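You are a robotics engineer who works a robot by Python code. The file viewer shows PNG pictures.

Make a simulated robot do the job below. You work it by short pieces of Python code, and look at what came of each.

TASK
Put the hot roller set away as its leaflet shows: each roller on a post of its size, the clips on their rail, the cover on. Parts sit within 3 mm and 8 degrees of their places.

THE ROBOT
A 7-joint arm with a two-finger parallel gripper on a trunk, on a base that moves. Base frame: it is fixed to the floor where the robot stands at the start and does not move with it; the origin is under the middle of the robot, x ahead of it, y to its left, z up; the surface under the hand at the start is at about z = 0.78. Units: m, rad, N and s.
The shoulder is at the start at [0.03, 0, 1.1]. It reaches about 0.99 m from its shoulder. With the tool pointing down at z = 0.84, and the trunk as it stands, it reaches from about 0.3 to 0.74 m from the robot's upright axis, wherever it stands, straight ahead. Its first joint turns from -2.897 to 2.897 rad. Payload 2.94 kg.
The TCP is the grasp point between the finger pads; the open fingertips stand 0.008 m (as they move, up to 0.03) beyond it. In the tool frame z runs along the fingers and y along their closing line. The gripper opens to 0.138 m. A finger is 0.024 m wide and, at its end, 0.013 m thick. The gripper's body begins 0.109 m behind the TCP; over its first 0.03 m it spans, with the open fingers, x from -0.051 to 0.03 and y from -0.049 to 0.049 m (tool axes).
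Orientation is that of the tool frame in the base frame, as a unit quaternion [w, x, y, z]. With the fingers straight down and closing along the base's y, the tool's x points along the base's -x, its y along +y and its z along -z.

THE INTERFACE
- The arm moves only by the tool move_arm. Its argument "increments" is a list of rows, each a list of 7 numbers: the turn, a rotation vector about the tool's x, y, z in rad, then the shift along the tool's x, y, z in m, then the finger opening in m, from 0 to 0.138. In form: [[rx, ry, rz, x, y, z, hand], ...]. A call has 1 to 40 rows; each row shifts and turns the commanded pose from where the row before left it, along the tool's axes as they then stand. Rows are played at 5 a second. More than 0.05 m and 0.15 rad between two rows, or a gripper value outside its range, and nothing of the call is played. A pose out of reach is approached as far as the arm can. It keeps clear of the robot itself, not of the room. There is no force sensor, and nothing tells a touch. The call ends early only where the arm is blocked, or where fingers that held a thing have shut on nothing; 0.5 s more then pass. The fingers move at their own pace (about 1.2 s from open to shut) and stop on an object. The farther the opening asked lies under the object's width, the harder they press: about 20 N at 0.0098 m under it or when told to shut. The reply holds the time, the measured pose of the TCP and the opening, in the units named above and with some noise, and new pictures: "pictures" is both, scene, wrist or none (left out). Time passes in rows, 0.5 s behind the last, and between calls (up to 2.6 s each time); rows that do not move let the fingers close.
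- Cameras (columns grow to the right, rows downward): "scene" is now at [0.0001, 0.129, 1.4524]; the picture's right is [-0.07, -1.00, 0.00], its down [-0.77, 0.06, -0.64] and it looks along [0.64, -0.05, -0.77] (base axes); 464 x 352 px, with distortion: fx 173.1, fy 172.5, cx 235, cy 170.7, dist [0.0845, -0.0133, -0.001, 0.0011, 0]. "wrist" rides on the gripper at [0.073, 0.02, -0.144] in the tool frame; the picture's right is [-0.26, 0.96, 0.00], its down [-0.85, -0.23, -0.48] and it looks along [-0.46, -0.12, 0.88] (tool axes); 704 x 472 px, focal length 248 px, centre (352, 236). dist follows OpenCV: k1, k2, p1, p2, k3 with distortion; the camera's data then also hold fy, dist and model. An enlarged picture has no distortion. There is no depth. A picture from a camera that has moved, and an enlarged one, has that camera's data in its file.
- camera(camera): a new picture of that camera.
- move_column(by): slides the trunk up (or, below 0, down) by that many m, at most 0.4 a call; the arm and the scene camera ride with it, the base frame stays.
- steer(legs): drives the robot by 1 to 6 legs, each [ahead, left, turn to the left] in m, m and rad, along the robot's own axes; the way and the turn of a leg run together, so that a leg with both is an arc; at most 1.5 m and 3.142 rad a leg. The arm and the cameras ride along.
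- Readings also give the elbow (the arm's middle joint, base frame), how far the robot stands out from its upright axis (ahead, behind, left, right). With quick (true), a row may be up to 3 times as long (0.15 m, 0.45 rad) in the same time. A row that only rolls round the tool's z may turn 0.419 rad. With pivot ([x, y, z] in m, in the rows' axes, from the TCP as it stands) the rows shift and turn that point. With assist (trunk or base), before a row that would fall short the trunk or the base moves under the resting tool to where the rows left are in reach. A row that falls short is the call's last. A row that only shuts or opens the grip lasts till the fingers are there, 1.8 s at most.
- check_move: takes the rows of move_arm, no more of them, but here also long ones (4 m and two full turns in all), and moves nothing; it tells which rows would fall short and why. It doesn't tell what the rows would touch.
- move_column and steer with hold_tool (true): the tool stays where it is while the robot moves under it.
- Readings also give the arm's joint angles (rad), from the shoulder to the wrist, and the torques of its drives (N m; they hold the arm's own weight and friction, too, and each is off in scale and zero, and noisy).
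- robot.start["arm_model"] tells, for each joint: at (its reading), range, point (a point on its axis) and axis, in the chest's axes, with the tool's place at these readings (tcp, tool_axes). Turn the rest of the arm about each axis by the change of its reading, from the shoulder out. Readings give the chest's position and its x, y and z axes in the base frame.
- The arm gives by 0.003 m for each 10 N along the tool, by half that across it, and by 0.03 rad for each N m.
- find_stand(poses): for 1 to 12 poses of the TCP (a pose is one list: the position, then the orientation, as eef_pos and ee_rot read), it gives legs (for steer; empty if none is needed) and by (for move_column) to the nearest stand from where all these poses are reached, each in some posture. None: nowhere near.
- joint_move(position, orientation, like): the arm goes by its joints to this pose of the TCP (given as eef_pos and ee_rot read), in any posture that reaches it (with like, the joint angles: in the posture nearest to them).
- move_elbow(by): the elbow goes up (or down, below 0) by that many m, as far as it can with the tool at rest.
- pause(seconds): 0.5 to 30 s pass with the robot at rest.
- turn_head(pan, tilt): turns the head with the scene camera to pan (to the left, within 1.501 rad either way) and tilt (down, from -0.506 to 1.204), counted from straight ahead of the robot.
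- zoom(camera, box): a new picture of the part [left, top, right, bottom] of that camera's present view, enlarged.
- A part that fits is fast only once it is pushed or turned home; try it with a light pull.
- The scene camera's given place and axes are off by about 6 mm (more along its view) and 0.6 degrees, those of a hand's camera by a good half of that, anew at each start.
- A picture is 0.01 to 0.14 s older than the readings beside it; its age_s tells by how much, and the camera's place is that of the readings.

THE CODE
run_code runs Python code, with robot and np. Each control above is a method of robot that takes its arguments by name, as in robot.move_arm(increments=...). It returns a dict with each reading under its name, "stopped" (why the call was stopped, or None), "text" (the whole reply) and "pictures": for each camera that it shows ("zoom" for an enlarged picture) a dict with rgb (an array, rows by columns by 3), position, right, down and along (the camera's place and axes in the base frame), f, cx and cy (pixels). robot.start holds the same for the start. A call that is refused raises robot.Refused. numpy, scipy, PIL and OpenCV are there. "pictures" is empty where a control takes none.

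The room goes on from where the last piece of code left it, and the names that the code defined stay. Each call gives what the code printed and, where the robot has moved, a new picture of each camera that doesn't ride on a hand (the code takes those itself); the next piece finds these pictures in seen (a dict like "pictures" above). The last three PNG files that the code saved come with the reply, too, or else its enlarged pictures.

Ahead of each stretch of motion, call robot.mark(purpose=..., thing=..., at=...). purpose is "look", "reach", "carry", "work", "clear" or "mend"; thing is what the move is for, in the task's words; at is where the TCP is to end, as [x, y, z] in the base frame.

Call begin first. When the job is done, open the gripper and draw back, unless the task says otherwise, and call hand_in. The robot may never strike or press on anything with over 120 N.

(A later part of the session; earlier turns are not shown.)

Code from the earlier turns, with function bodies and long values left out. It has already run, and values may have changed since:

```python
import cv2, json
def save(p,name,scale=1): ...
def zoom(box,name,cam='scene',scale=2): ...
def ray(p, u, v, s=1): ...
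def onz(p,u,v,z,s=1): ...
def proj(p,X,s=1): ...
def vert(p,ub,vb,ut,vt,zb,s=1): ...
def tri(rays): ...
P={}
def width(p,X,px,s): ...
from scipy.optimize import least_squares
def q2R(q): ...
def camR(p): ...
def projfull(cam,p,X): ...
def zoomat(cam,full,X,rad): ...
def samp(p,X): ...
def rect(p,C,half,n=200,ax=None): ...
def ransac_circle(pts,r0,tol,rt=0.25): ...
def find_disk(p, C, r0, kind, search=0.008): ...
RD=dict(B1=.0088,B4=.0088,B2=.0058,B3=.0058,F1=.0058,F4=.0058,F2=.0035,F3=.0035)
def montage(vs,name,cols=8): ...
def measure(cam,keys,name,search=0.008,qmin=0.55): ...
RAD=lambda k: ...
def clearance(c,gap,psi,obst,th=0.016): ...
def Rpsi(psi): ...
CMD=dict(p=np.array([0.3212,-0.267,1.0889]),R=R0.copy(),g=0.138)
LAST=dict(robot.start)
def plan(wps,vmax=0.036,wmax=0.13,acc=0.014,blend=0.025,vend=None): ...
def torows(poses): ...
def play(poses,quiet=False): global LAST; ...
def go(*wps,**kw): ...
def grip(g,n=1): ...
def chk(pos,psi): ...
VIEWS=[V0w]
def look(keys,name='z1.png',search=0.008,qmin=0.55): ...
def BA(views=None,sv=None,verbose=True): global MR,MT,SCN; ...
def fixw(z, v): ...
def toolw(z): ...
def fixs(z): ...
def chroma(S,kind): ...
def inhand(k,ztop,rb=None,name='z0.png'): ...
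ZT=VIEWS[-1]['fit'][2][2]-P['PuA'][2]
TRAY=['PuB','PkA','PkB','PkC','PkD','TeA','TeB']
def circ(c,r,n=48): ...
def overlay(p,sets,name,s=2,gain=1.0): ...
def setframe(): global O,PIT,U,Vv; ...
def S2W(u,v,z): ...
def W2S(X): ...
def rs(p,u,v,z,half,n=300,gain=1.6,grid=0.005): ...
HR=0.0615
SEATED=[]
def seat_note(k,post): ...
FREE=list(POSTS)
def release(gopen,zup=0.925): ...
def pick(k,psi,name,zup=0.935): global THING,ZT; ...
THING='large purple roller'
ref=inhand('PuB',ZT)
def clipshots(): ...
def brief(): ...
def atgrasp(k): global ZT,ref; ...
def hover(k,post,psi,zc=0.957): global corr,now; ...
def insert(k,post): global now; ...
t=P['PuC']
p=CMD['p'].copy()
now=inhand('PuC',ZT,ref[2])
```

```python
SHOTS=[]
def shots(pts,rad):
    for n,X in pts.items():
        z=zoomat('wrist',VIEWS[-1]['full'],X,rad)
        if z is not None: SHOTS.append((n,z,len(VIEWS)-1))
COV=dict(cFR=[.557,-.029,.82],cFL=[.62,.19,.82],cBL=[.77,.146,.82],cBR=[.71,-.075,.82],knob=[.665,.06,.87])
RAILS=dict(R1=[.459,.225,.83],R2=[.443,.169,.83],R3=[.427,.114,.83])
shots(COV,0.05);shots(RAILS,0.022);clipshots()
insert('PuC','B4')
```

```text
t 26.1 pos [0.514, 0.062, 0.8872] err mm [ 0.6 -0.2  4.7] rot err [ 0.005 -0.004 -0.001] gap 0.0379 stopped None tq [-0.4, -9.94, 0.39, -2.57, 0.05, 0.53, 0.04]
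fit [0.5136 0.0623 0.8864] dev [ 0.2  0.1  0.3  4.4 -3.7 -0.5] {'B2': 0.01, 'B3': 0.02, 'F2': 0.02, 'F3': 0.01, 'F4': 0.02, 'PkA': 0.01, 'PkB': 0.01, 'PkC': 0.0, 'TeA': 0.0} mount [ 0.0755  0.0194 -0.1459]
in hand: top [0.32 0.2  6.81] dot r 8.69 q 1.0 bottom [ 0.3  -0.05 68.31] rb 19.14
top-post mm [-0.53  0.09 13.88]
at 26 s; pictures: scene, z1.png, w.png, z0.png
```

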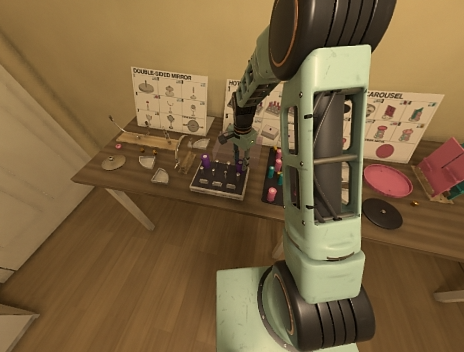

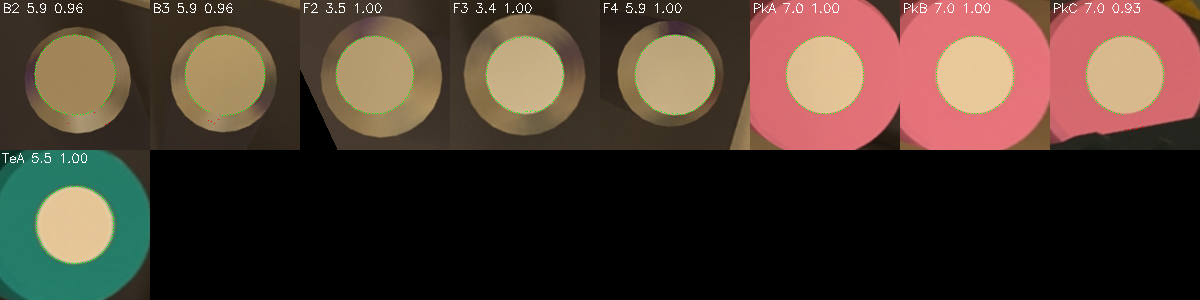

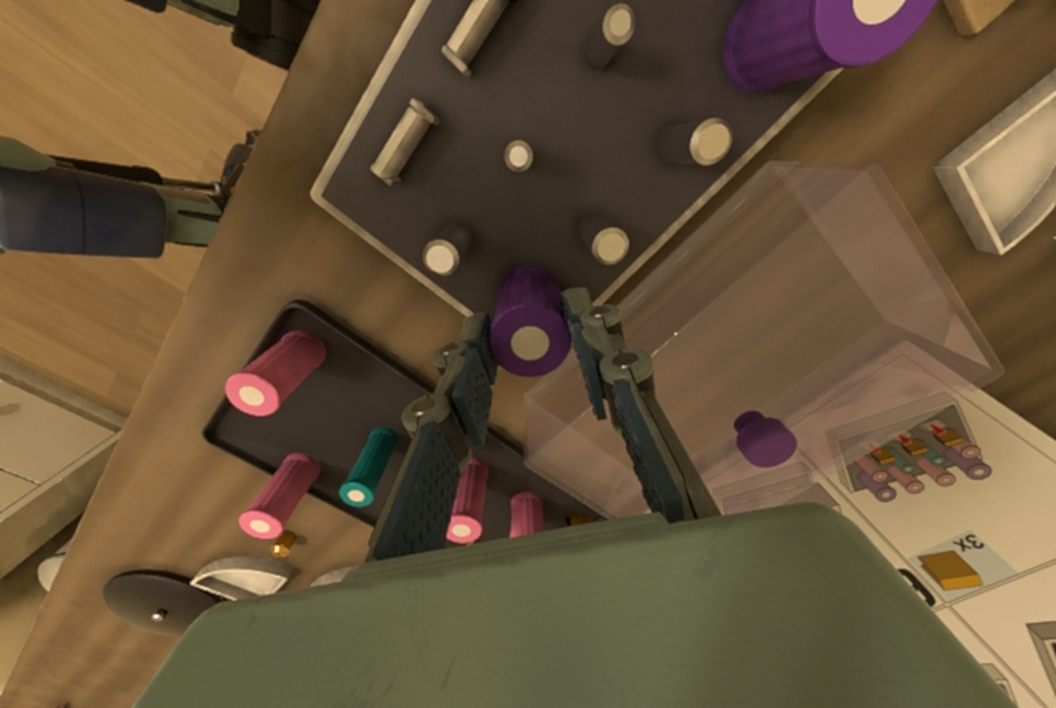

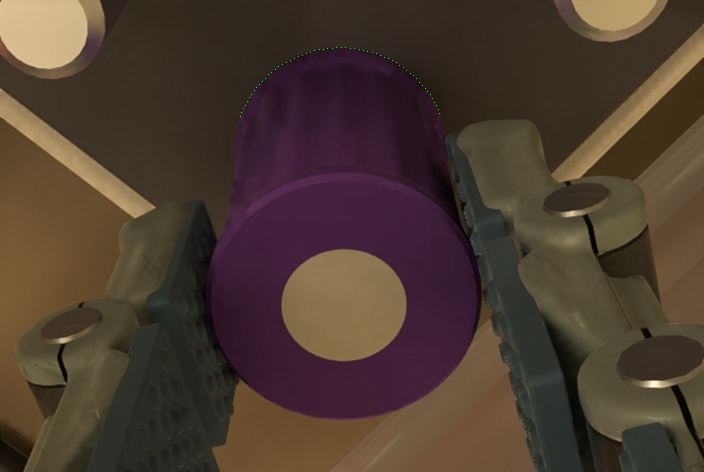

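```python
shots(COV,0.05);shots(RAILS,0.022)
RAD=lambda k:{'Pu':.0195,'Pk':.016,'Te':.0125}[k[:2]]
def pick(k,psi,name,zup=0.935):
    global THING,ZT
    THING=name;p=CMD['p'].copy();t=P[k];g=2*RAD(k)+0.016
    robot.mark(purpose='reach',thing=name,at=[float(t[0]),float(t[1]),0.851])
    go(([p[0],p[1],zup+0.005],None,None,0.025),([t[0],t[1],zup-0.012],psi,g),([t[0],t[1],0.851],None,None,0.022),blend=0.025)
    r=grip(2*RAD(k)-0.013);TRAY.remove(k)
    atgrasp(k)
def hover(k,post,psi,zc=0.962):
    global now,corr
    p=CMD['p'].copy();t=P[post]-Rpsi(psi)@np.r_[ref[1][:2],0];zh=P[post][2]+ZT+HR+0.011
    robot.mark(purpose='carry',thing=THING,at=[float(t[0]),float(t[1]),float(0.8788+ZT)])
    go(([p[0],p[1],p[2]+0.008],None,None,0.008),([p[0],p[1],zc],None,None,0.03),([t[0],t[1],zc+0.008],psi,None),([t[0],t[1],zh],None,None,0.015),blend=0.03)
    look([q for q in FREE if q!=post]+SEATED+TRAY,search=0.004,qmin=0.6);BA(verbose=False);brief()
    now=inhand(k,ZT,ref[2]);vf=VIEWS[-1]['fit'];Bw=vf[2]+vf[3]@now[1];Tw=vf[2]+vf[3]@now[0];corr=P[post]-Bw
    print('corr mm',np.round(corr*1000,2),'tilt mm',np.round((Tw-Bw)[:2]*1000,2))
release(0.048);seat_note('PuC','B4')
pick('PkD',-60,'medium pink roller')
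shots(COV,0.05)
hover('PkD','B2',-64)
```

```text
t 26.8 pos [0.5123, 0.063, 0.8809] err mm [-1.1  0.8 -1.6] rot err [-0.004 -0.     0.001] gap 0.048 stopped None tq [-0.39, -12.85, 0.23, -6.17, 0.06, 0.06, -0.01]
t 29.9 pos [0.6062, -0.1431, 0.8507] err mm [-0.2 -1.4 -0.3] rot err [0.003 0.001 0.003] gap 0.048 stopped None tq [-0.43, -15.57, -0.5, -7.05, 0.0, -0.07, -0.02]
t 30.6 pos [0.6061, -0.1431, 0.8506] err mm [-0.3 -1.4 -0.4] rot err [0.003 0.001 0.003] gap 0.03 stopped None tq [-0.5, -15.7, -0.5, -7.34, 0.02, 0.05, 0.01]
fit [ 0.6062 -0.143   0.8504] dev [-0.2 -1.3 -0.6  2.2  0.2  1.6] {'PkB': 0.03, 'PkC': 0.01, 'TeA': 0.01, 'TeB': 0.03} mount [ 0.0754  0.0194 -0.1459]
in hand: top [-1.45 -0.19  6.33] dot r 5.33 q 0.3 bottom [ 0.62  0.38 67.83] rb 15.94
t 34.1 pos [0.5419, 0.1668, 0.945] err mm [-2.8  1.3  0.4] rot err [ 0.007  0.    -0.   ] gap 0.03 stopped None tq [-0.61, -14.25, -0.38, -7.59, 0.02, -0.01, 0.04]
fit [0.543  0.1663 0.9447] dev [-1.7  0.8  0.1  5.1  0.6 -1.2] {'F1': 0.06, 'F2': 0.02, 'F3': 0.04, 'F4': 0.06, 'sB1': 0.02, 'PkA': 0.01, 'PkB': 0.01} mount [ 0.0753  0.0193 -0.1458]
in hand: top [ 0.8  -0.04  6.33] dot r 7.05 q 0.7777777777777778 bottom [ 0.66  0.17 67.83] rb 15.94
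corr mm [  1.96  -1.28 -11.18] tilt mm [-0.21 -0.28]
at 34 s; pictures: scene, z1.png, w.png, z0.png
```

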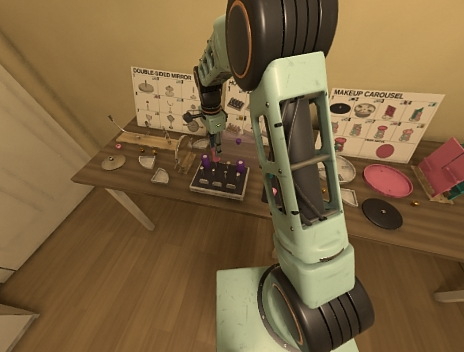

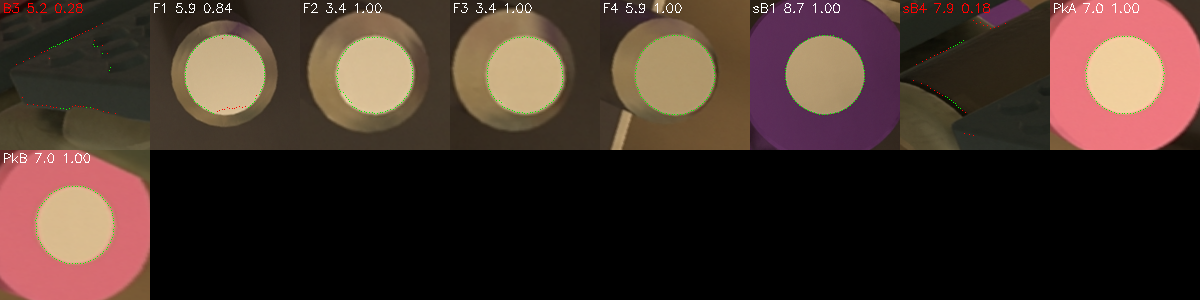

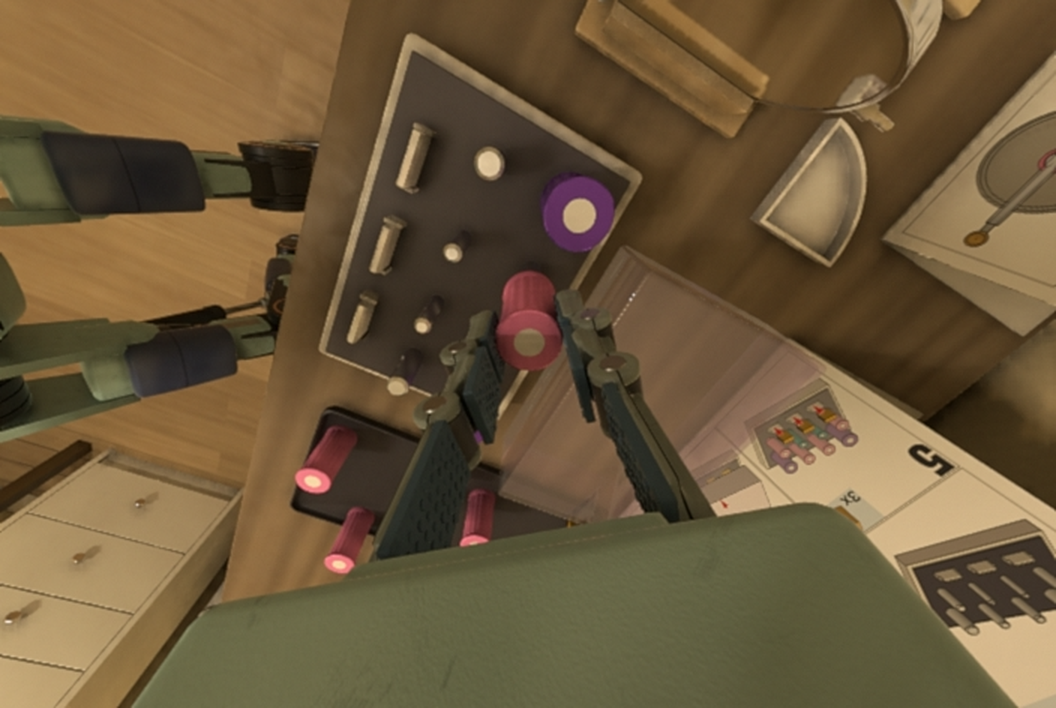

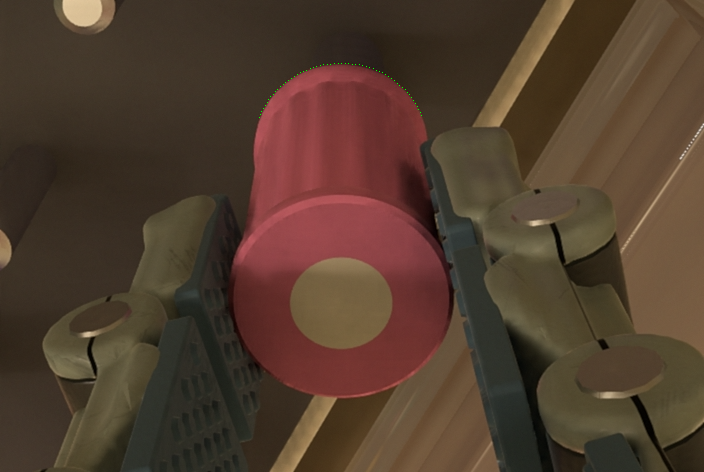

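```python
shots(COV,0.05);shots(RAILS,0.022)
_fd=find_disk
def inhand(k,ztop,rb=None,name='z0.png'):
    from scipy.ndimage import gaussian_filter1d
    z=toolw(robot.zoom(camera='wrist',box=[285,168,425,262])['pictures']['zoom'])
    zn=dict(z);f=cv2.GaussianBlur(z['rgb'].astype(np.float32),(0,0),0.8)+1;zn['rgb']=np.clip(f/f.sum(-1,keepdims=True)*400,0,255)
    o=find_disk(zn if k[:2]=='Pk' else z,[0,0,ztop],RD[k],'dot',0.004)
    c=np.array([o['c'][0],o['c'][1],ztop+HR]);r0=RAD(k)-0.0003
    a0=np.arctan2(MT[1],MT[0]);th=a0+np.radians(np.linspace(-68,68,60));dirs=np.c_[np.cos(th),np.sin(th),0*th]
    for it,wd in enumerate((0.005,0.002)):
        rs_=np.linspace(r0-wd,r0+wd,81);S=chroma(samp(z,c+dirs[:,None,:]*rs_[None,:,None]),k[:2])
        G=gaussian_filter1d(S,0.00025/(rs_[1]-rs_[0]),axis=1,order=1);pts=dirs[:,:2]*rs_[G.argmin(1)][:,None]
        s=least_squares(lambda x:np.r_[(np.linalg.norm(pts-x[:2],axis=1)-(rb or x[2]))/1e-4,0 if rb is None else (x[2]-rb)/1e-4],[0,0,rb or r0],loss='cauchy',x_scale=1e-3).x if it else np.r_[least_squares(lambda x:(np.linalg.norm(pts-x,axis=1)-r0)/3e-4,[0,0],loss='soft_l1',x_scale=1e-3).x,r0]
        X=c+np.c_[pts,np.zeros(len(pts))];c=c+[s[0],s[1],0]
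    im=z['rgb'].copy()
    for u,v in proj(z,np.vstack([X,circ(o['c'],o['r'])])): cv2.circle(im,(int(round(u)),int(round(v))),0,(0,255,0),1)
    save(im,name)
    print('in hand: top',np.round(o['c']*1000,2),'dot r',round(o['r']*1000,2),'q',round(o['q'],2),'bottom',np.round(c*1000,2),'rb',round(s[2]*1000,2))
    return o['c'],c,s[2]
corr[:2]*=0.75
insert('PkD','B2')
```

```text
t 35.8 pos [0.5449, 0.1648, 0.8866] err mm [-1.3  0.3  4.4] rot err [ 0.006 -0.001 -0.003] gap 0.03 stopped None tq [-0.19, -10.92, -1.54, -4.54, -0.36, -0.34, 0.04]
fit [0.5454 0.1647 0.886 ] dev [-0.7  0.2  0.3  5.1 -1.3 -2.1] {'F2': 0.02, 'F3': 0.01, 'F4': 0.02, 'sB1': 0.01, 'PkA': 0.0} mount [ 0.0753  0.0193 -0.1458]
in hand: top [ 0.66 -0.02  6.33] dot r 7.06 q 1.0 bottom [ 0.66  0.   67.83] rb 15.94
top-post mm [ 0.33 -0.62 13.89]
at 36 s; pictures: scene, z1.png, w.png, z0.png
```

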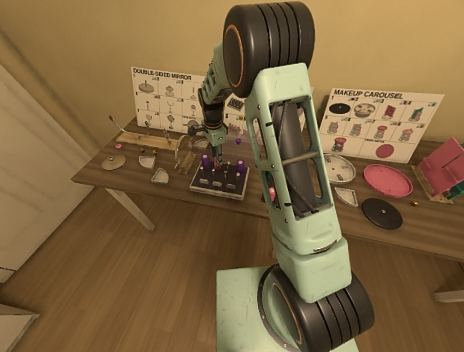

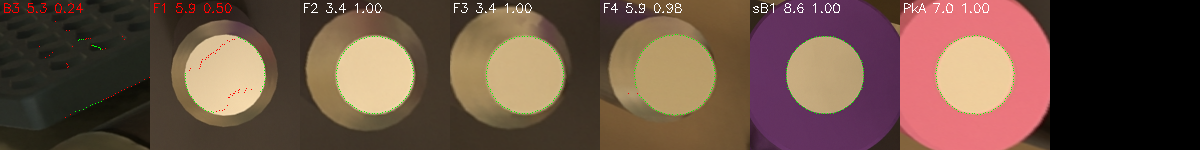

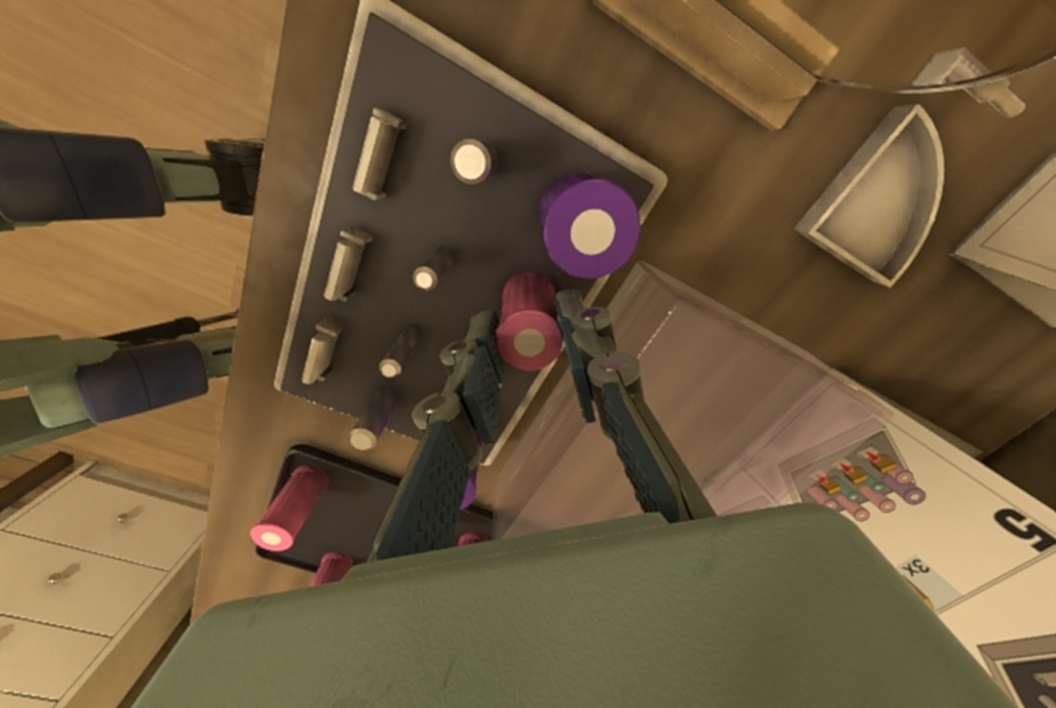

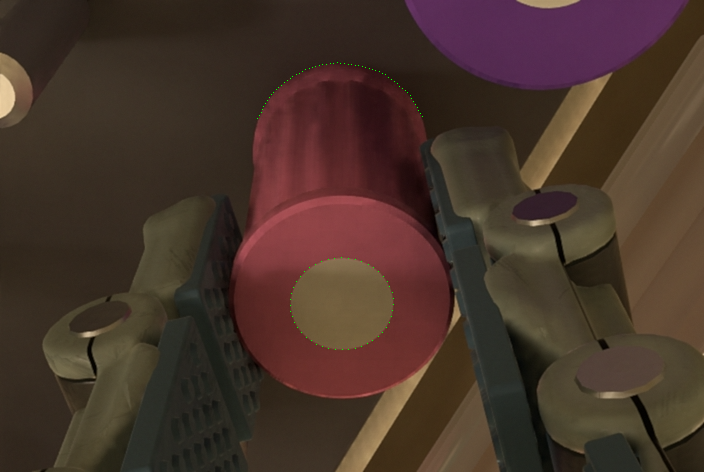

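```python
shots(RAILS,0.022)
release(0.041);seat_note('PkD','B2')
pick('PkC',-58,'medium pink roller')
hover('PkC','B3',-64)
```

```text
t 36.5 pos [0.5443, 0.1644, 0.8805] err mm [-1.9 -0.1 -1.7] rot err [ 0.004 -0.    -0.003] gap 0.0412 stopped None tq [-0.56, -14.46, 0.09, -6.62, 0.03, -0.04, 0.02]
t 39.9 pos [0.542, -0.1226, 0.8497] err mm [ 0.5  0.2 -1.3] rot err [ 0.001 -0.003 -0.001] gap 0.0469 stopped None tq [-0.17, -13.72, -0.26, -6.8, 0.0, -0.07, -0.01]
t 40.6 pos [0.5426, -0.1253, 0.8511] err mm [ 1.1 -2.5  0.1] rot err [ 0.001 -0.003 -0.001] gap 0.0305 stopped None tq [-0.64, -13.34, -0.43, -6.42, -0.02, 0.09, 0.03]
fit [ 0.5423 -0.1238  0.8511] dev [ 0.8 -1.1  0.1  1.9 -2.  -0.2] {'PkA': 0.03, 'PkB': 0.03, 'TeA': 0.01, 'TeB': 0.01} mount [ 0.0753  0.0193 -0.1458]
in hand: top [1.31 0.05 7.13] dot r 7.06 q 1.0 bottom [ 1.18  0.13 68.63] rb 15.87
t 43.9 pos [0.5292, 0.1133, 0.9458] err mm [-0.7  0.2  0.4] rot err [ 0.005 -0.003  0.002] gap 0.0305 stopped None tq [-0.31, -12.82, -0.15, -7.87, 0.02, 0.14, -0.01]
fit [0.5298 0.1134 0.9452] dev [-0.   0.3 -0.1  4.9 -2.5 -0.6] {'F1': 0.03, 'F2': 0.03, 'F3': 0.07, 'F4': 0.06, 'sB1': 0.01, 'sB2': 0.0, 'PkA': 0.02, 'PkB': 0.01} mount [ 0.0754  0.0193 -0.1458]
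in hand: top [1.41 0.04 7.13] dot r 7.06 q 1.0 bottom [ 1.44  0.04 68.63] rb 15.87
corr mm [ -0.07  -0.75 -10.86] tilt mm [-0.14 -0.32]
at 44 s; pictures: scene, z1.png, w.png, z0.png
```

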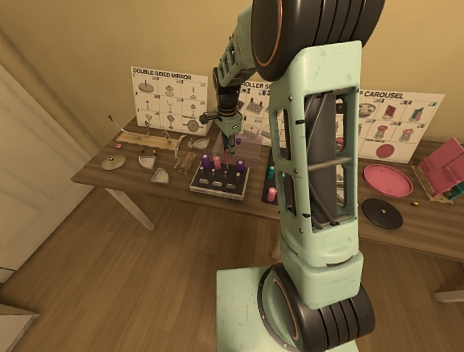

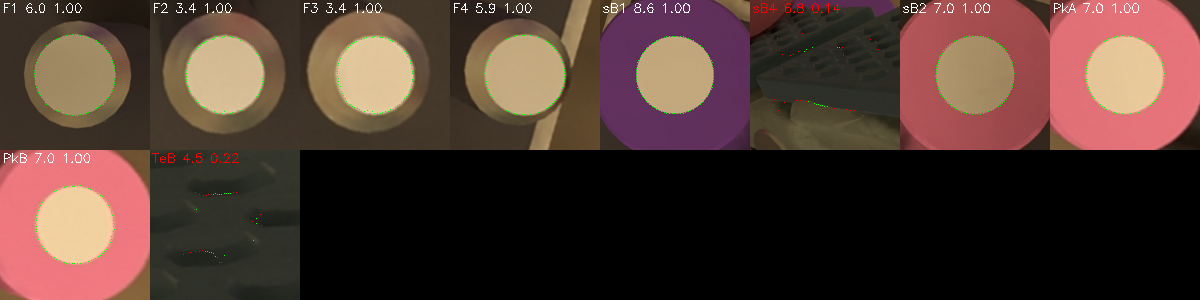

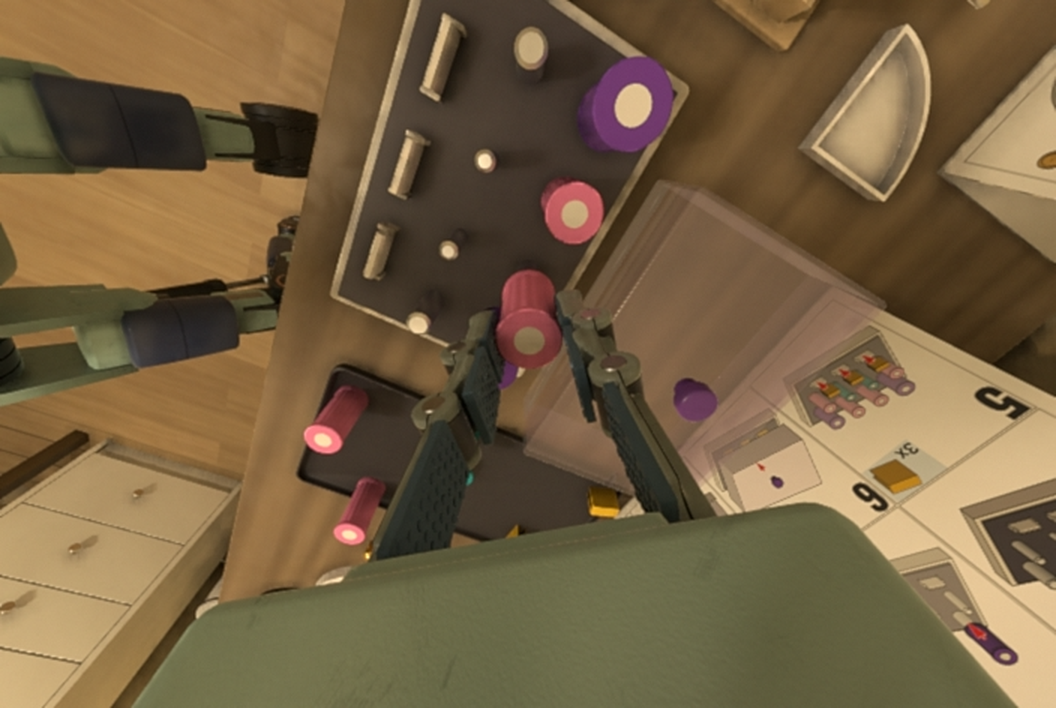

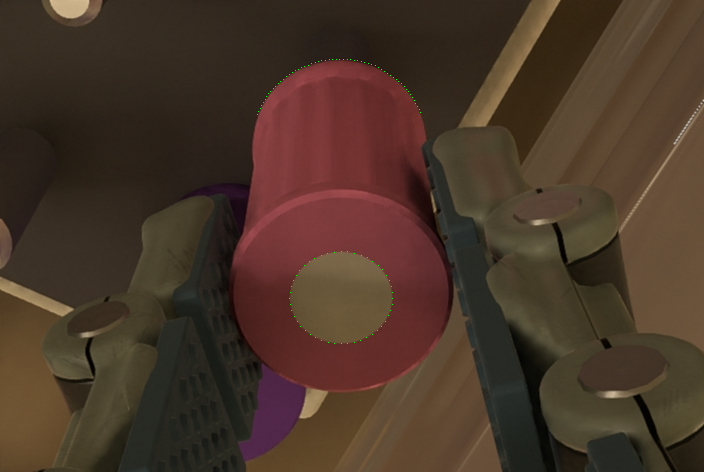

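```python
def seated_ok(post):
    vf=VIEWS[-1]['fit'];d=vf[2]+vf[3]@now[0]-P[post]
    assert np.linalg.norm(d[:2])<0.002 and abs(d[2]-0.0139)<0.0008 and np.linalg.norm(now[0]-ref[0])<0.0007,d
shots(COV,0.05);shots(RAILS,0.022);clipshots()
insert('PkC','B3');seated_ok('B3');shots(RAILS,0.022)
release(0.041);seat_note('PkC','B3')
pick('PkB',-64,'medium pink roller')
hover('PkB','F1',-62,zc=0.958)
```

```text
t 45.5 pos [0.5292, 0.1129, 0.8868] err mm [-0.6  0.5  3.8] rot err [-0.002 -0.003 -0.   ] gap 0.0305 stopped None tq [0.04, -10.6, -1.38, -4.2, -0.26, -0.1, 0.02]
fit [0.5297 0.1127 0.8868] dev [-0.1  0.3  0.4 -1.8 -2.6 -0.3] {'F2': 0.01, 'F3': 0.02, 'F4': 0.02, 'sB1': 0.01, 'sB2': 0.01, 'PkA': 0.0} mount [ 0.0754  0.0193 -0.1458]
in hand: top [1.29 0.08 7.13] dot r 7.06 q 1.0 bottom [ 1.71  0.02 68.63] rb 15.87
top-post mm [-0.04 -0.53 13.99]
t 46.1 pos [0.5299, 0.1121, 0.8827] err mm [ 0.1 -0.3 -0.3] rot err [-0.001 -0.002 -0.   ] gap 0.0408 stopped None tq [-0.18, -13.61, 0.12, -6.81, 0.03, 0.03, -0.02]
t 49.8 pos [0.4, -0.1809, 0.8495] err mm [ 0.1 -0.1 -1.5] rot err [ 0.003 -0.002  0.002] gap 0.0467 stopped None tq [-0.64, -11.43, -0.74, -4.52, -0.01, 0.08, 0.05]
t 50.5 pos [0.3999, -0.1808, 0.8499] err mm [ 0.   0.  -1.1] rot err [ 0.003 -0.002  0.002] gap 0.0299 stopped None tq [-0.42, -11.16, -0.83, -4.85, -0.01, 0.02, 0.02]
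fit [ 0.3994 -0.1814  0.8505] dev [-0.5 -0.6 -0.5  2.9 -1.9  0.9] {'TeA': 0.03, 'TeB': 0.02} mount [ 0.0752  0.0193 -0.1458]
in hand: top [0.25 0.14 6.38] dot r 7.06 q 1.0 bottom [ 0.25 -0.14 67.88] rb 15.83
t 54.8 pos [0.5079, 0.2346, 0.9436] err mm [-0.6  1.7 -1.1] rot err [ 0.003  0.001 -0.   ] gap 0.0299 stopped None tq [-0.33, -13.14, 0.59, -8.0, 0.08, 0.11, 0.0]
fit [0.5075 0.2335 0.9438] dev [-1.   0.6 -0.9  3.4  0.2 -1.4] {'sB4': 0.0, 'sB2': 0.02, 'sB3': 0.0, 'PkA': 0.02} mount [ 0.0751  0.0193 -0.1458]
in hand: top [0.13 0.1  6.38] dot r 7.06 q 1.0 bottom [ 0.3  -0.1  67.88] rb 15.83
corr mm [  1.2   -0.97 -10.14] tilt mm [ 0.28 -0.26]
at 55 s; pictures: scene, z1.png, w.png, z0.png
```

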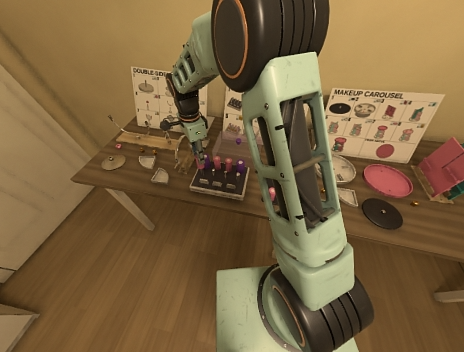

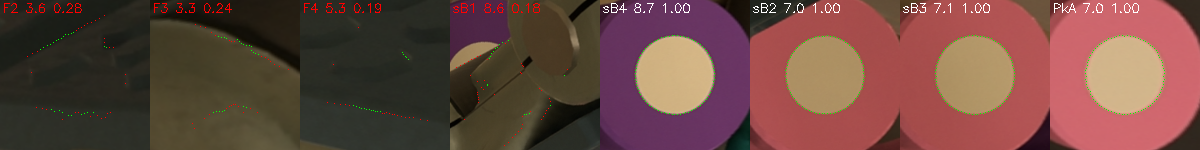

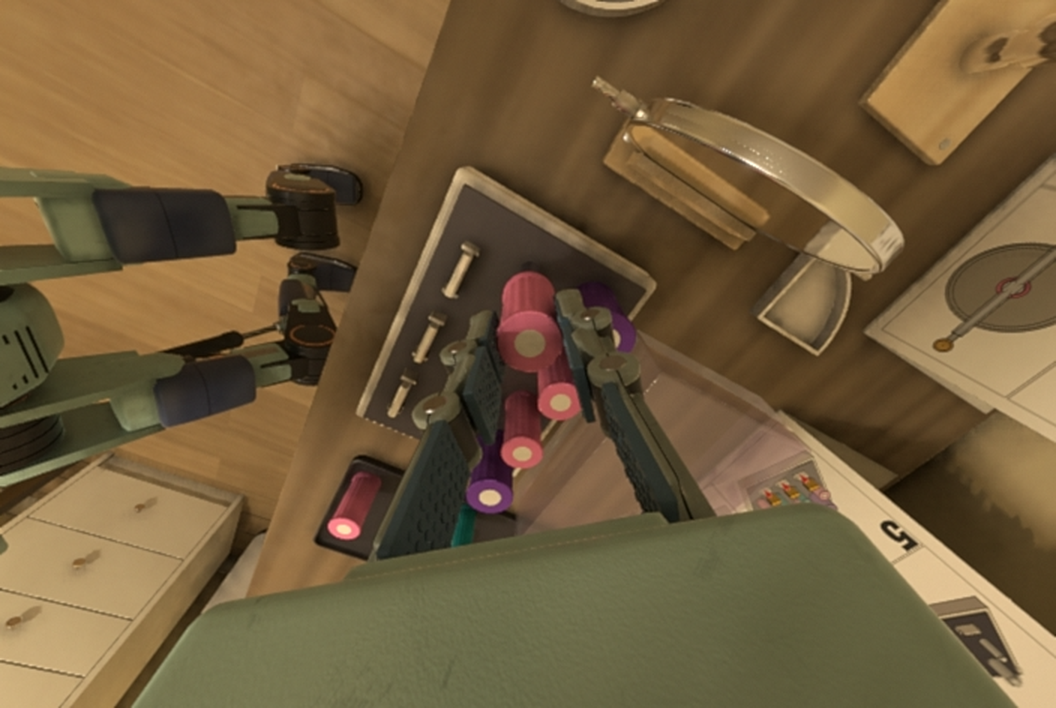

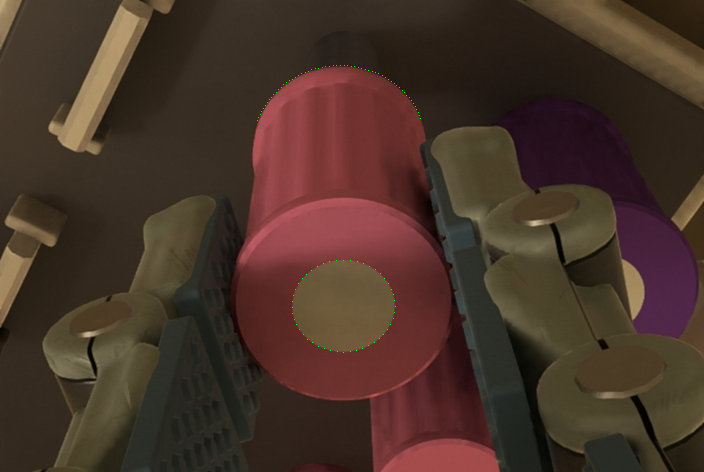

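```python
setframe();ZD=P['F1'][2]-0.048
def deckcheck(name='z0.png'):
    v=VIEWS[-1];ims=[]
    for u,vv in ((.1116,.0579),(-.1116,.0579),(.1116,-.0949),(-.1116,-.0949)):
        z=zoomat('wrist',v['full'],S2W(u,vv,ZD),0.015)
        ims.append(np.zeros((300,300,3),np.uint8) if z is None else rs(fixw(z,v),u,vv,ZD-0.0005,0.0125))
    montage(ims,name,4)
deckcheck();shots(RAILS,0.022)
```

```text
O [0.5114 0.1477 0.    ] ang 73.51515014278071 pitch 0.05401239117685724
at 55 s; pictures: z0.png
```

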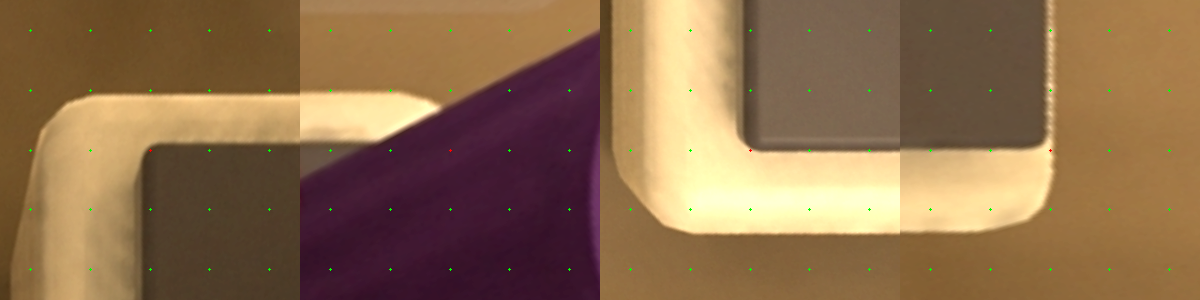

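```python
corr[:2]*=0.75
insert('PkB','F1');seated_ok('F1');shots(RAILS,0.022)
release(0.040);seat_note('PkB','F1')
pick('PkA',-62,'medium pink roller')
hover('PkA','F4',-62,zc=0.952)
```

```text
t 56.3 pos [0.5094, 0.2337, 0.8854] err mm [0.  1.5 3.1] rot err [ 0.003  0.001 -0.   ] gap 0.0299 stopped None tq [-0.78, -11.1, 0.01, -5.28, -0.11, -0.67, 0.08]
fit [0.5091 0.2328 0.8857] dev [-0.3  0.6 -0.1  2.2  0.5 -0.5] {'sB2': 0.01, 'sB3': 0.01} mount [ 0.075   0.0193 -0.1458]
in hand: top [0.07 0.05 6.38] dot r 7.07 q 1.0 bottom [ 0.05 -0.09 67.88] rb 15.83
top-post mm [ 0.56 -0.1  13.54]
t 57.1 pos [0.5082, 0.2314, 0.8815] err mm [-1.2 -0.8 -0.8] rot err [ 0.003  0.001 -0.   ] gap 0.0406 stopped None tq [-0.14, -14.2, 0.73, -6.53, 0.04, -0.06, -0.02]
t 60.7 pos [0.381, -0.0567, 0.8501] err mm [-1.5  0.1 -0.9] rot err [ 0.001  0.002 -0.   ] gap 0.0462 stopped None tq [-0.4, -9.76, -0.25, -3.73, 0.02, -0.03, 0.04]
t 61.5 pos [0.381, -0.0567, 0.8504] err mm [-1.5  0.1 -0.6] rot err [ 0.001  0.002 -0.   ] gap 0.0308 stopped None tq [-0.46, -9.52, -0.19, -4.0, 0.01, 0.07, 0.02]
fit [ 0.3811 -0.0572  0.8505] dev [-1.3 -0.4 -0.5  0.8  1.6 -0.5] {'TeB': 0.01} mount [ 0.0749  0.0193 -0.1458]
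in hand: top [-0.15 -0.19  6.38] dot r 7.1 q 1.0 bottom [-0.11  0.18 67.88] rb 15.93
t 64.2 pos [0.4607, 0.0772, 0.9434] err mm [-1.7 -0.3 -1.3] rot err [-0. -0. -0.] gap 0.0308 stopped None tq [-0.63, -10.59, 0.24, -6.92, 0.03, 0.0, 0.05]
fit [0.4612 0.0774 0.9436] dev [-1.3 -0.2 -1.1  0.8  0.4 -1.1] {'F2': 0.05, 'F3': 0.04, 'sB1': 0.0, 'sB2': 0.02, 'sB3': 0.02, 'TeA': 0.01, 'TeB': 0.02} mount [ 0.0748  0.0193 -0.1458]
in hand: top [-0.17 -0.18  6.38] dot r 7.1 q 1.0 bottom [-0.06  0.23 67.88] rb 15.93
corr mm [ 1.3   0.02 -9.85] tilt mm [-0.29 -0.33]
at 64 s; pictures: scene, z1.png, w.png, z0.png
```

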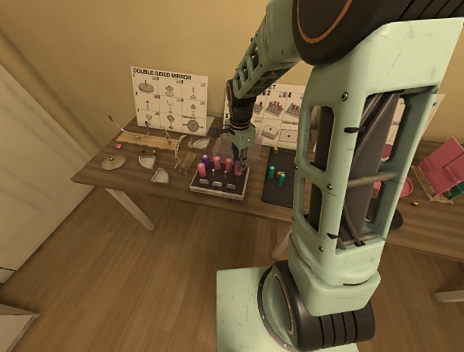

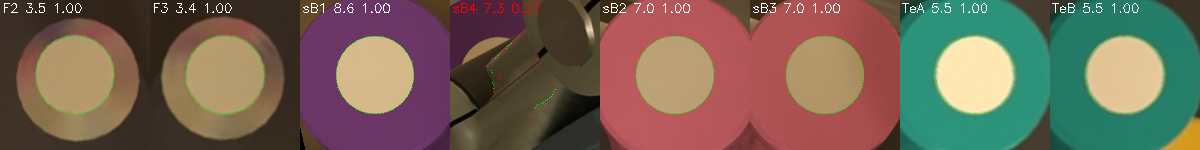

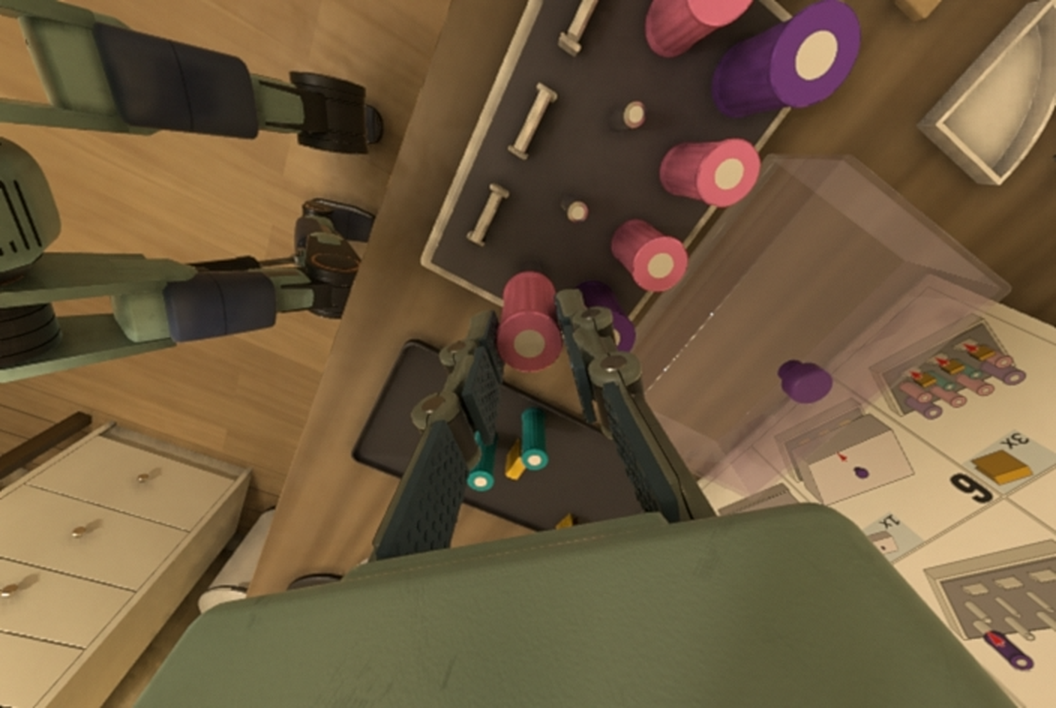

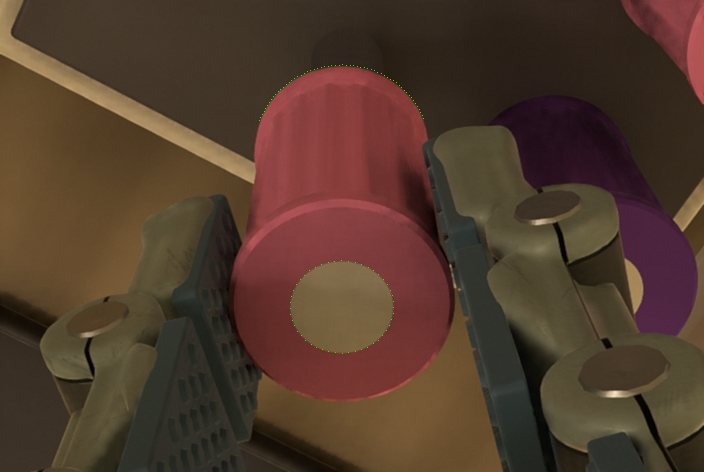

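```python
shots(COV,0.05);shots(RAILS,0.022);clipshots()
corr[:2]*=0.7
insert('PkA','F4');seated_ok('F4');shots(RAILS,0.022)
release(0.040);seat_note('PkA','F4')
RAD=lambda k:{'Pu':.0195,'Pk':.016,'Te':.0122}[k[:2]]
pick('TeB',-70,'small teal roller')
hover('TeB','F2',-62,zc=0.965)
```

```text
t 65.9 pos [0.4629, 0.0775, 0.8858] err mm [-0.4 -0.   3.5] rot err [ 0.002  0.003 -0.   ] gap 0.0308 stopped None tq [0.11, -8.97, -1.14, -5.4, -0.32, -0.88, -0.02]
fit [0.4634 0.077  0.8852] dev [ 0.  -0.5 -0.6  2.2  3.1 -2.1] {'F2': 0.09, 'F3': 0.06, 'sB2': 0.02, 'sB3': 0.01, 'TeA': 0.02, 'TeB': 0.01} mount [ 0.0748  0.0194 -0.1458]
in hand: top [-0.21 -0.1   6.38] dot r 7.15 q 1.0 bottom [-0.35  0.11 67.88] rb 15.93
top-post mm [ 0.65 -0.79 12.99]
Traceback (most recent call last):
  File "code33", line 4, in <module>
    insert('PkA','F4');seated_ok('F4');shots(RAILS,0.022)
                       ~~~~~~~~~^^^^^^
  File "code30", line 4, in seated_ok
    assert np.linalg.norm(d[:2])<0.002 and abs(d[2]-0.0139)<0.0008 and np.linalg.norm(now[0]-ref[0])<0.0007,d
           ^^^^^^^^^^^^^^^^^^^^^^^^^^^^^^^^^^^^^^^^^^^^^^^^^^^^^^^^^^^^^^^^^^^^^^^^^^^^^^^^^^^^^^^^^^^^^^^^
AssertionError: [ 0.0007 -0.0008  0.013 ]
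at 66 s; pictures: scene, z1.png, w.png, z0.png
```

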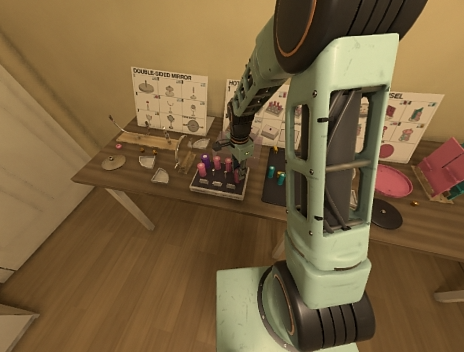

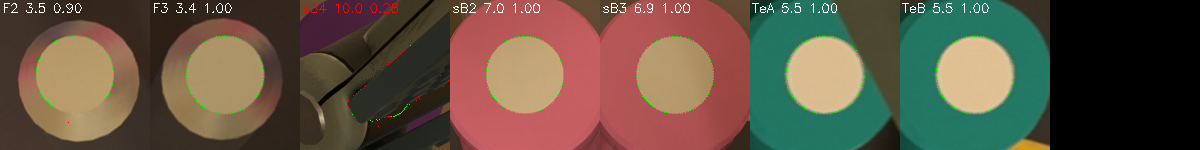

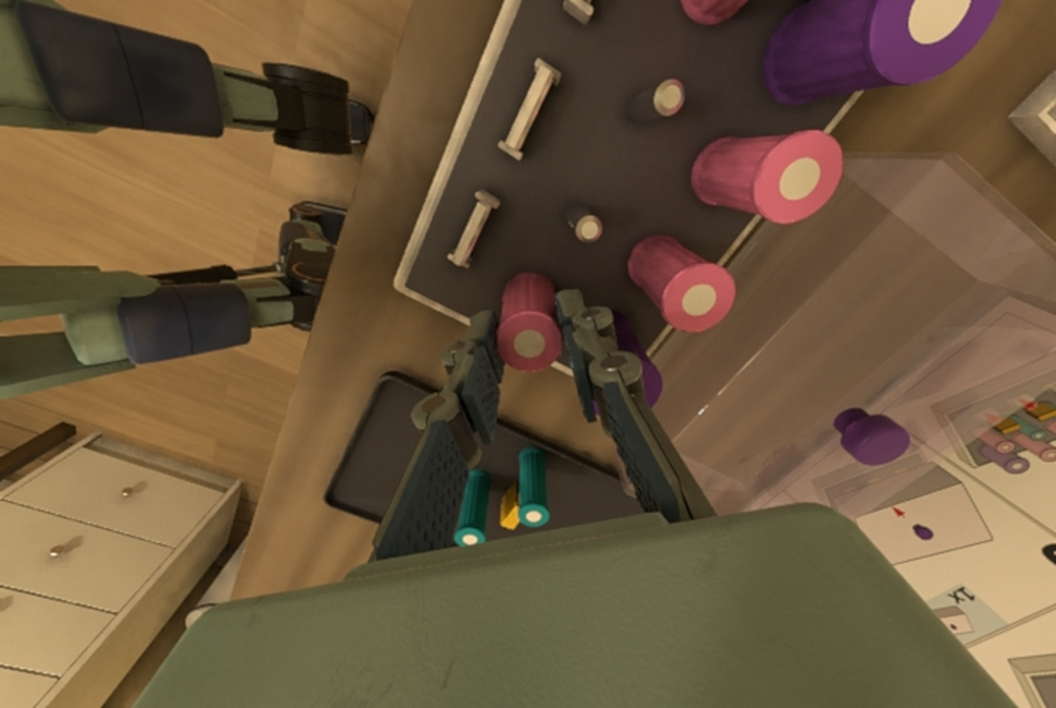

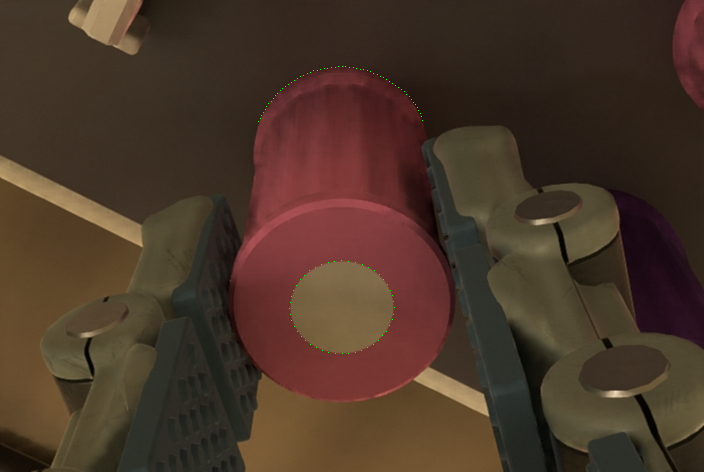

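```python
def seated_ok(post):
    vf=VIEWS[-1]['fit'];d=vf[2]+vf[3]@now[0]-P[post]
    assert np.linalg.norm(d[:2])<0.002 and 0.012<d[2]<0.0149 and np.linalg.norm(now[0]-ref[0])<0.0007,d
shots(RAILS,0.022)
release(0.040);seat_note('PkA','F4')
RAD=lambda k:{'Pu':.0195,'Pk':.016,'Te':.0122}[k[:2]]
pick('TeB',-70,'small teal roller')
hover('TeB','F2',-62,zc=0.965);deckcheck('z1.png')
```

```text
t 66.5 pos [0.4627, 0.076, 0.8819] err mm [-0.6 -1.5 -0.4] rot err [ 0.002 -0.004 -0.003] gap 0.0403 stopped None tq [-0.6, -11.62, 0.36, -5.46, -0.06, -0.06, 0.03]
t 69.3 pos [0.5017, -0.0822, 0.8505] err mm [-0.5 -1.5 -0.5] rot err [-0.003 -0.     0.004] gap 0.0403 stopped None tq [-0.48, -12.74, -0.07, -5.42, 0.0, -0.07, 0.01]
t 70.0 pos [0.5018, -0.0822, 0.8503] err mm [-0.4 -1.5 -0.7] rot err [-0.003 -0.     0.004] gap 0.0241 stopped None tq [-0.47, -12.67, -0.08, -5.83, 0.0, 0.02, 0.02]
fit [ 0.502  -0.0815  0.8507] dev [-0.2 -0.7 -0.4 -2.2 -0.4  2.9] {} mount [ 0.0748  0.0194 -0.1458]
in hand: top [1.19 0.17 6.5 ] dot r 5.46 q 1.0 bottom [ 1.29  0.07 68.  ] rb 12.1
t 73.5 pos [0.4936, 0.1802, 0.9445] err mm [-0.3  0.3 -0.4] rot err [-0.    -0.     0.004] gap 0.0241 stopped None tq [-0.76, -12.78, 0.71, -7.05, -0.03, -0.07, 0.04]
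fit [0.4934 0.1797 0.9437] dev [-0.5 -0.2 -1.2  0.1  0.4  4. ] {'sB1': 0.04, 'sB4': 0.01, 'sB3': 0.03, 'sF1': 0.0} mount [ 0.0748  0.0194 -0.1458]
in hand: top [1.18 0.19 6.5 ] dot r 5.46 q 1.0 bottom [ 1.36  0.05 68.  ] rb 12.1
corr mm [ 0.64  0.21 -9.79] tilt mm [ 0.24 -0.1 ]
at 73 s; pictures: scene, w.png, z0.png, z1.png
```

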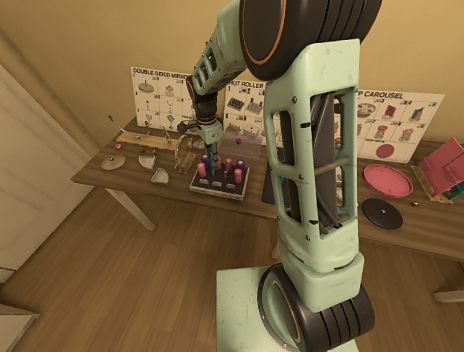

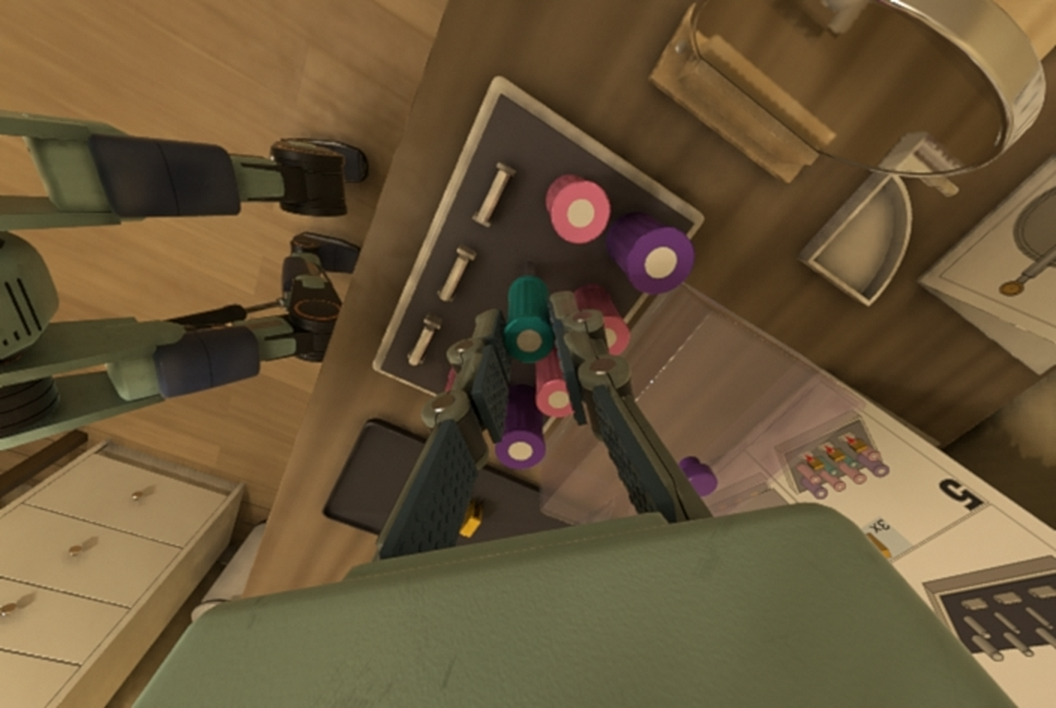

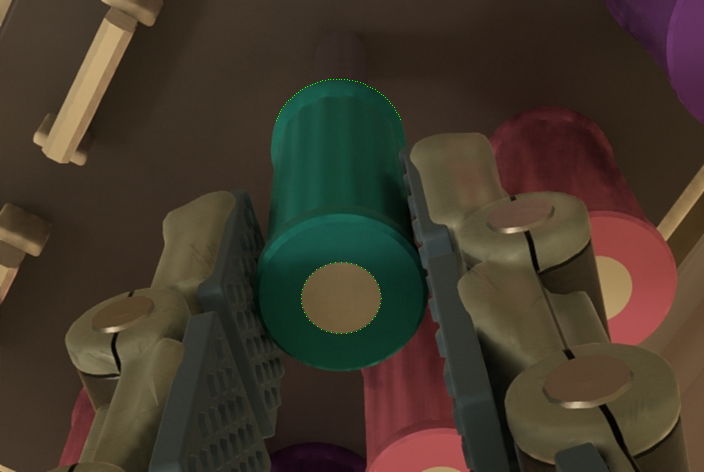

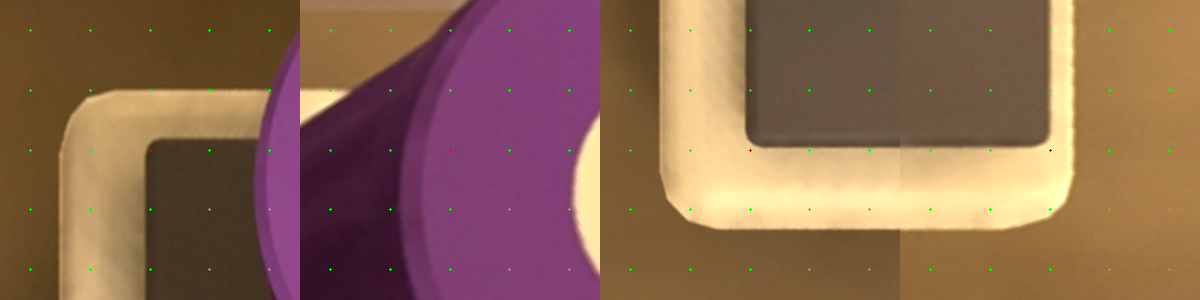

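```python
shots(RAILS,0.022)
insert('TeB','F2');seated_ok('F2');shots(RAILS,0.022)
release(0.034);seat_note('TeB','F2')
pick('TeA',-62,'small teal roller')
hover('TeA','F3',-62,zc=0.965);setframe();deckcheck('z1.png')
```

```text
t 75.1 pos [0.4934, 0.1802, 0.8863] err mm [-1.1  0.1  3.8] rot err [-0.    -0.     0.007] gap 0.0241 stopped None tq [-0.12, -8.94, -0.62, -4.74, -0.18, -0.97, -0.01]
fit [0.4941 0.18   0.8864] dev [-0.4 -0.2  0.5  0.1 -0.1  4.7] {'sB1': 0.02, 'sB4': 0.01, 'sB3': 0.02, 'sF1': 0.01} mount [ 0.0748  0.0194 -0.1458]
in hand: top [1.04 0.22 6.5 ] dot r 5.46 q 1.0 bottom [ 1.37 -0.07 68.  ] rb 12.1
top-post mm [ 0.37 -0.18 14.1 ]
t 75.9 pos [0.4951, 0.1804, 0.8829] err mm [0.6 0.3 0.4] rot err [-0.    -0.     0.007] gap 0.0341 stopped None tq [-0.57, -12.5, 0.46, -6.15, -0.04, -0.05, 0.02]
t 79.4 pos [0.4593, -0.119, 0.8489] err mm [-0.3 -1.2 -2.1] rot err [-0.003 -0.005  0.004] gap 0.0403 stopped None tq [-0.46, -11.61, -0.12, -4.91, 0.01, -0.07, 0.03]
t 80.1 pos [0.4594, -0.119, 0.8489] err mm [-0.2 -1.2 -2.1] rot err [-0.003 -0.005  0.004] gap 0.0235 stopped None tq [-0.49, -11.7, 0.03, -5.31, -0.02, 0.02, 0.04]
fit [ 0.4595 -0.1184  0.8499] dev [-0.1 -0.6 -1.  -2.5 -4.2  3.5] {} mount [ 0.0748  0.0194 -0.1458]
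in hand: top [1.09 0.16 5.85] dot r 5.47 q 0.66 bottom [ 1.53  0.28 67.35] rb 12.1
t 83.4 pos [0.4779, 0.1277, 0.9445] err mm [-0.7 -0.2  0.3] rot err [0.    0.004 0.004] gap 0.0235 stopped None tq [-0.64, -10.98, 0.65, -7.59, 0.0, 0.03, 0.02]
fit [0.4784 0.1277 0.9438] dev [-0.2 -0.2 -0.3  0.7  3.5  3.6] {'sB1': 0.02, 'sB4': 0.03, 'sB2': 0.03, 'sF1': 0.01, 'sF2': 0.0} mount [ 0.0748  0.0194 -0.1458]
in hand: top [1.09 0.16 5.85] dot r 5.46 q 1.0 bottom [ 1.56  0.23 67.35] rb 12.1
corr mm [  0.52   0.13 -10.65] tilt mm [ 0.38 -0.49]
O [0.5117 0.1476 0.    ] ang 73.49984977661995 pitch 0.05402063388155591
at 83 s; pictures: scene, w.png, z0.png, z1.png
```

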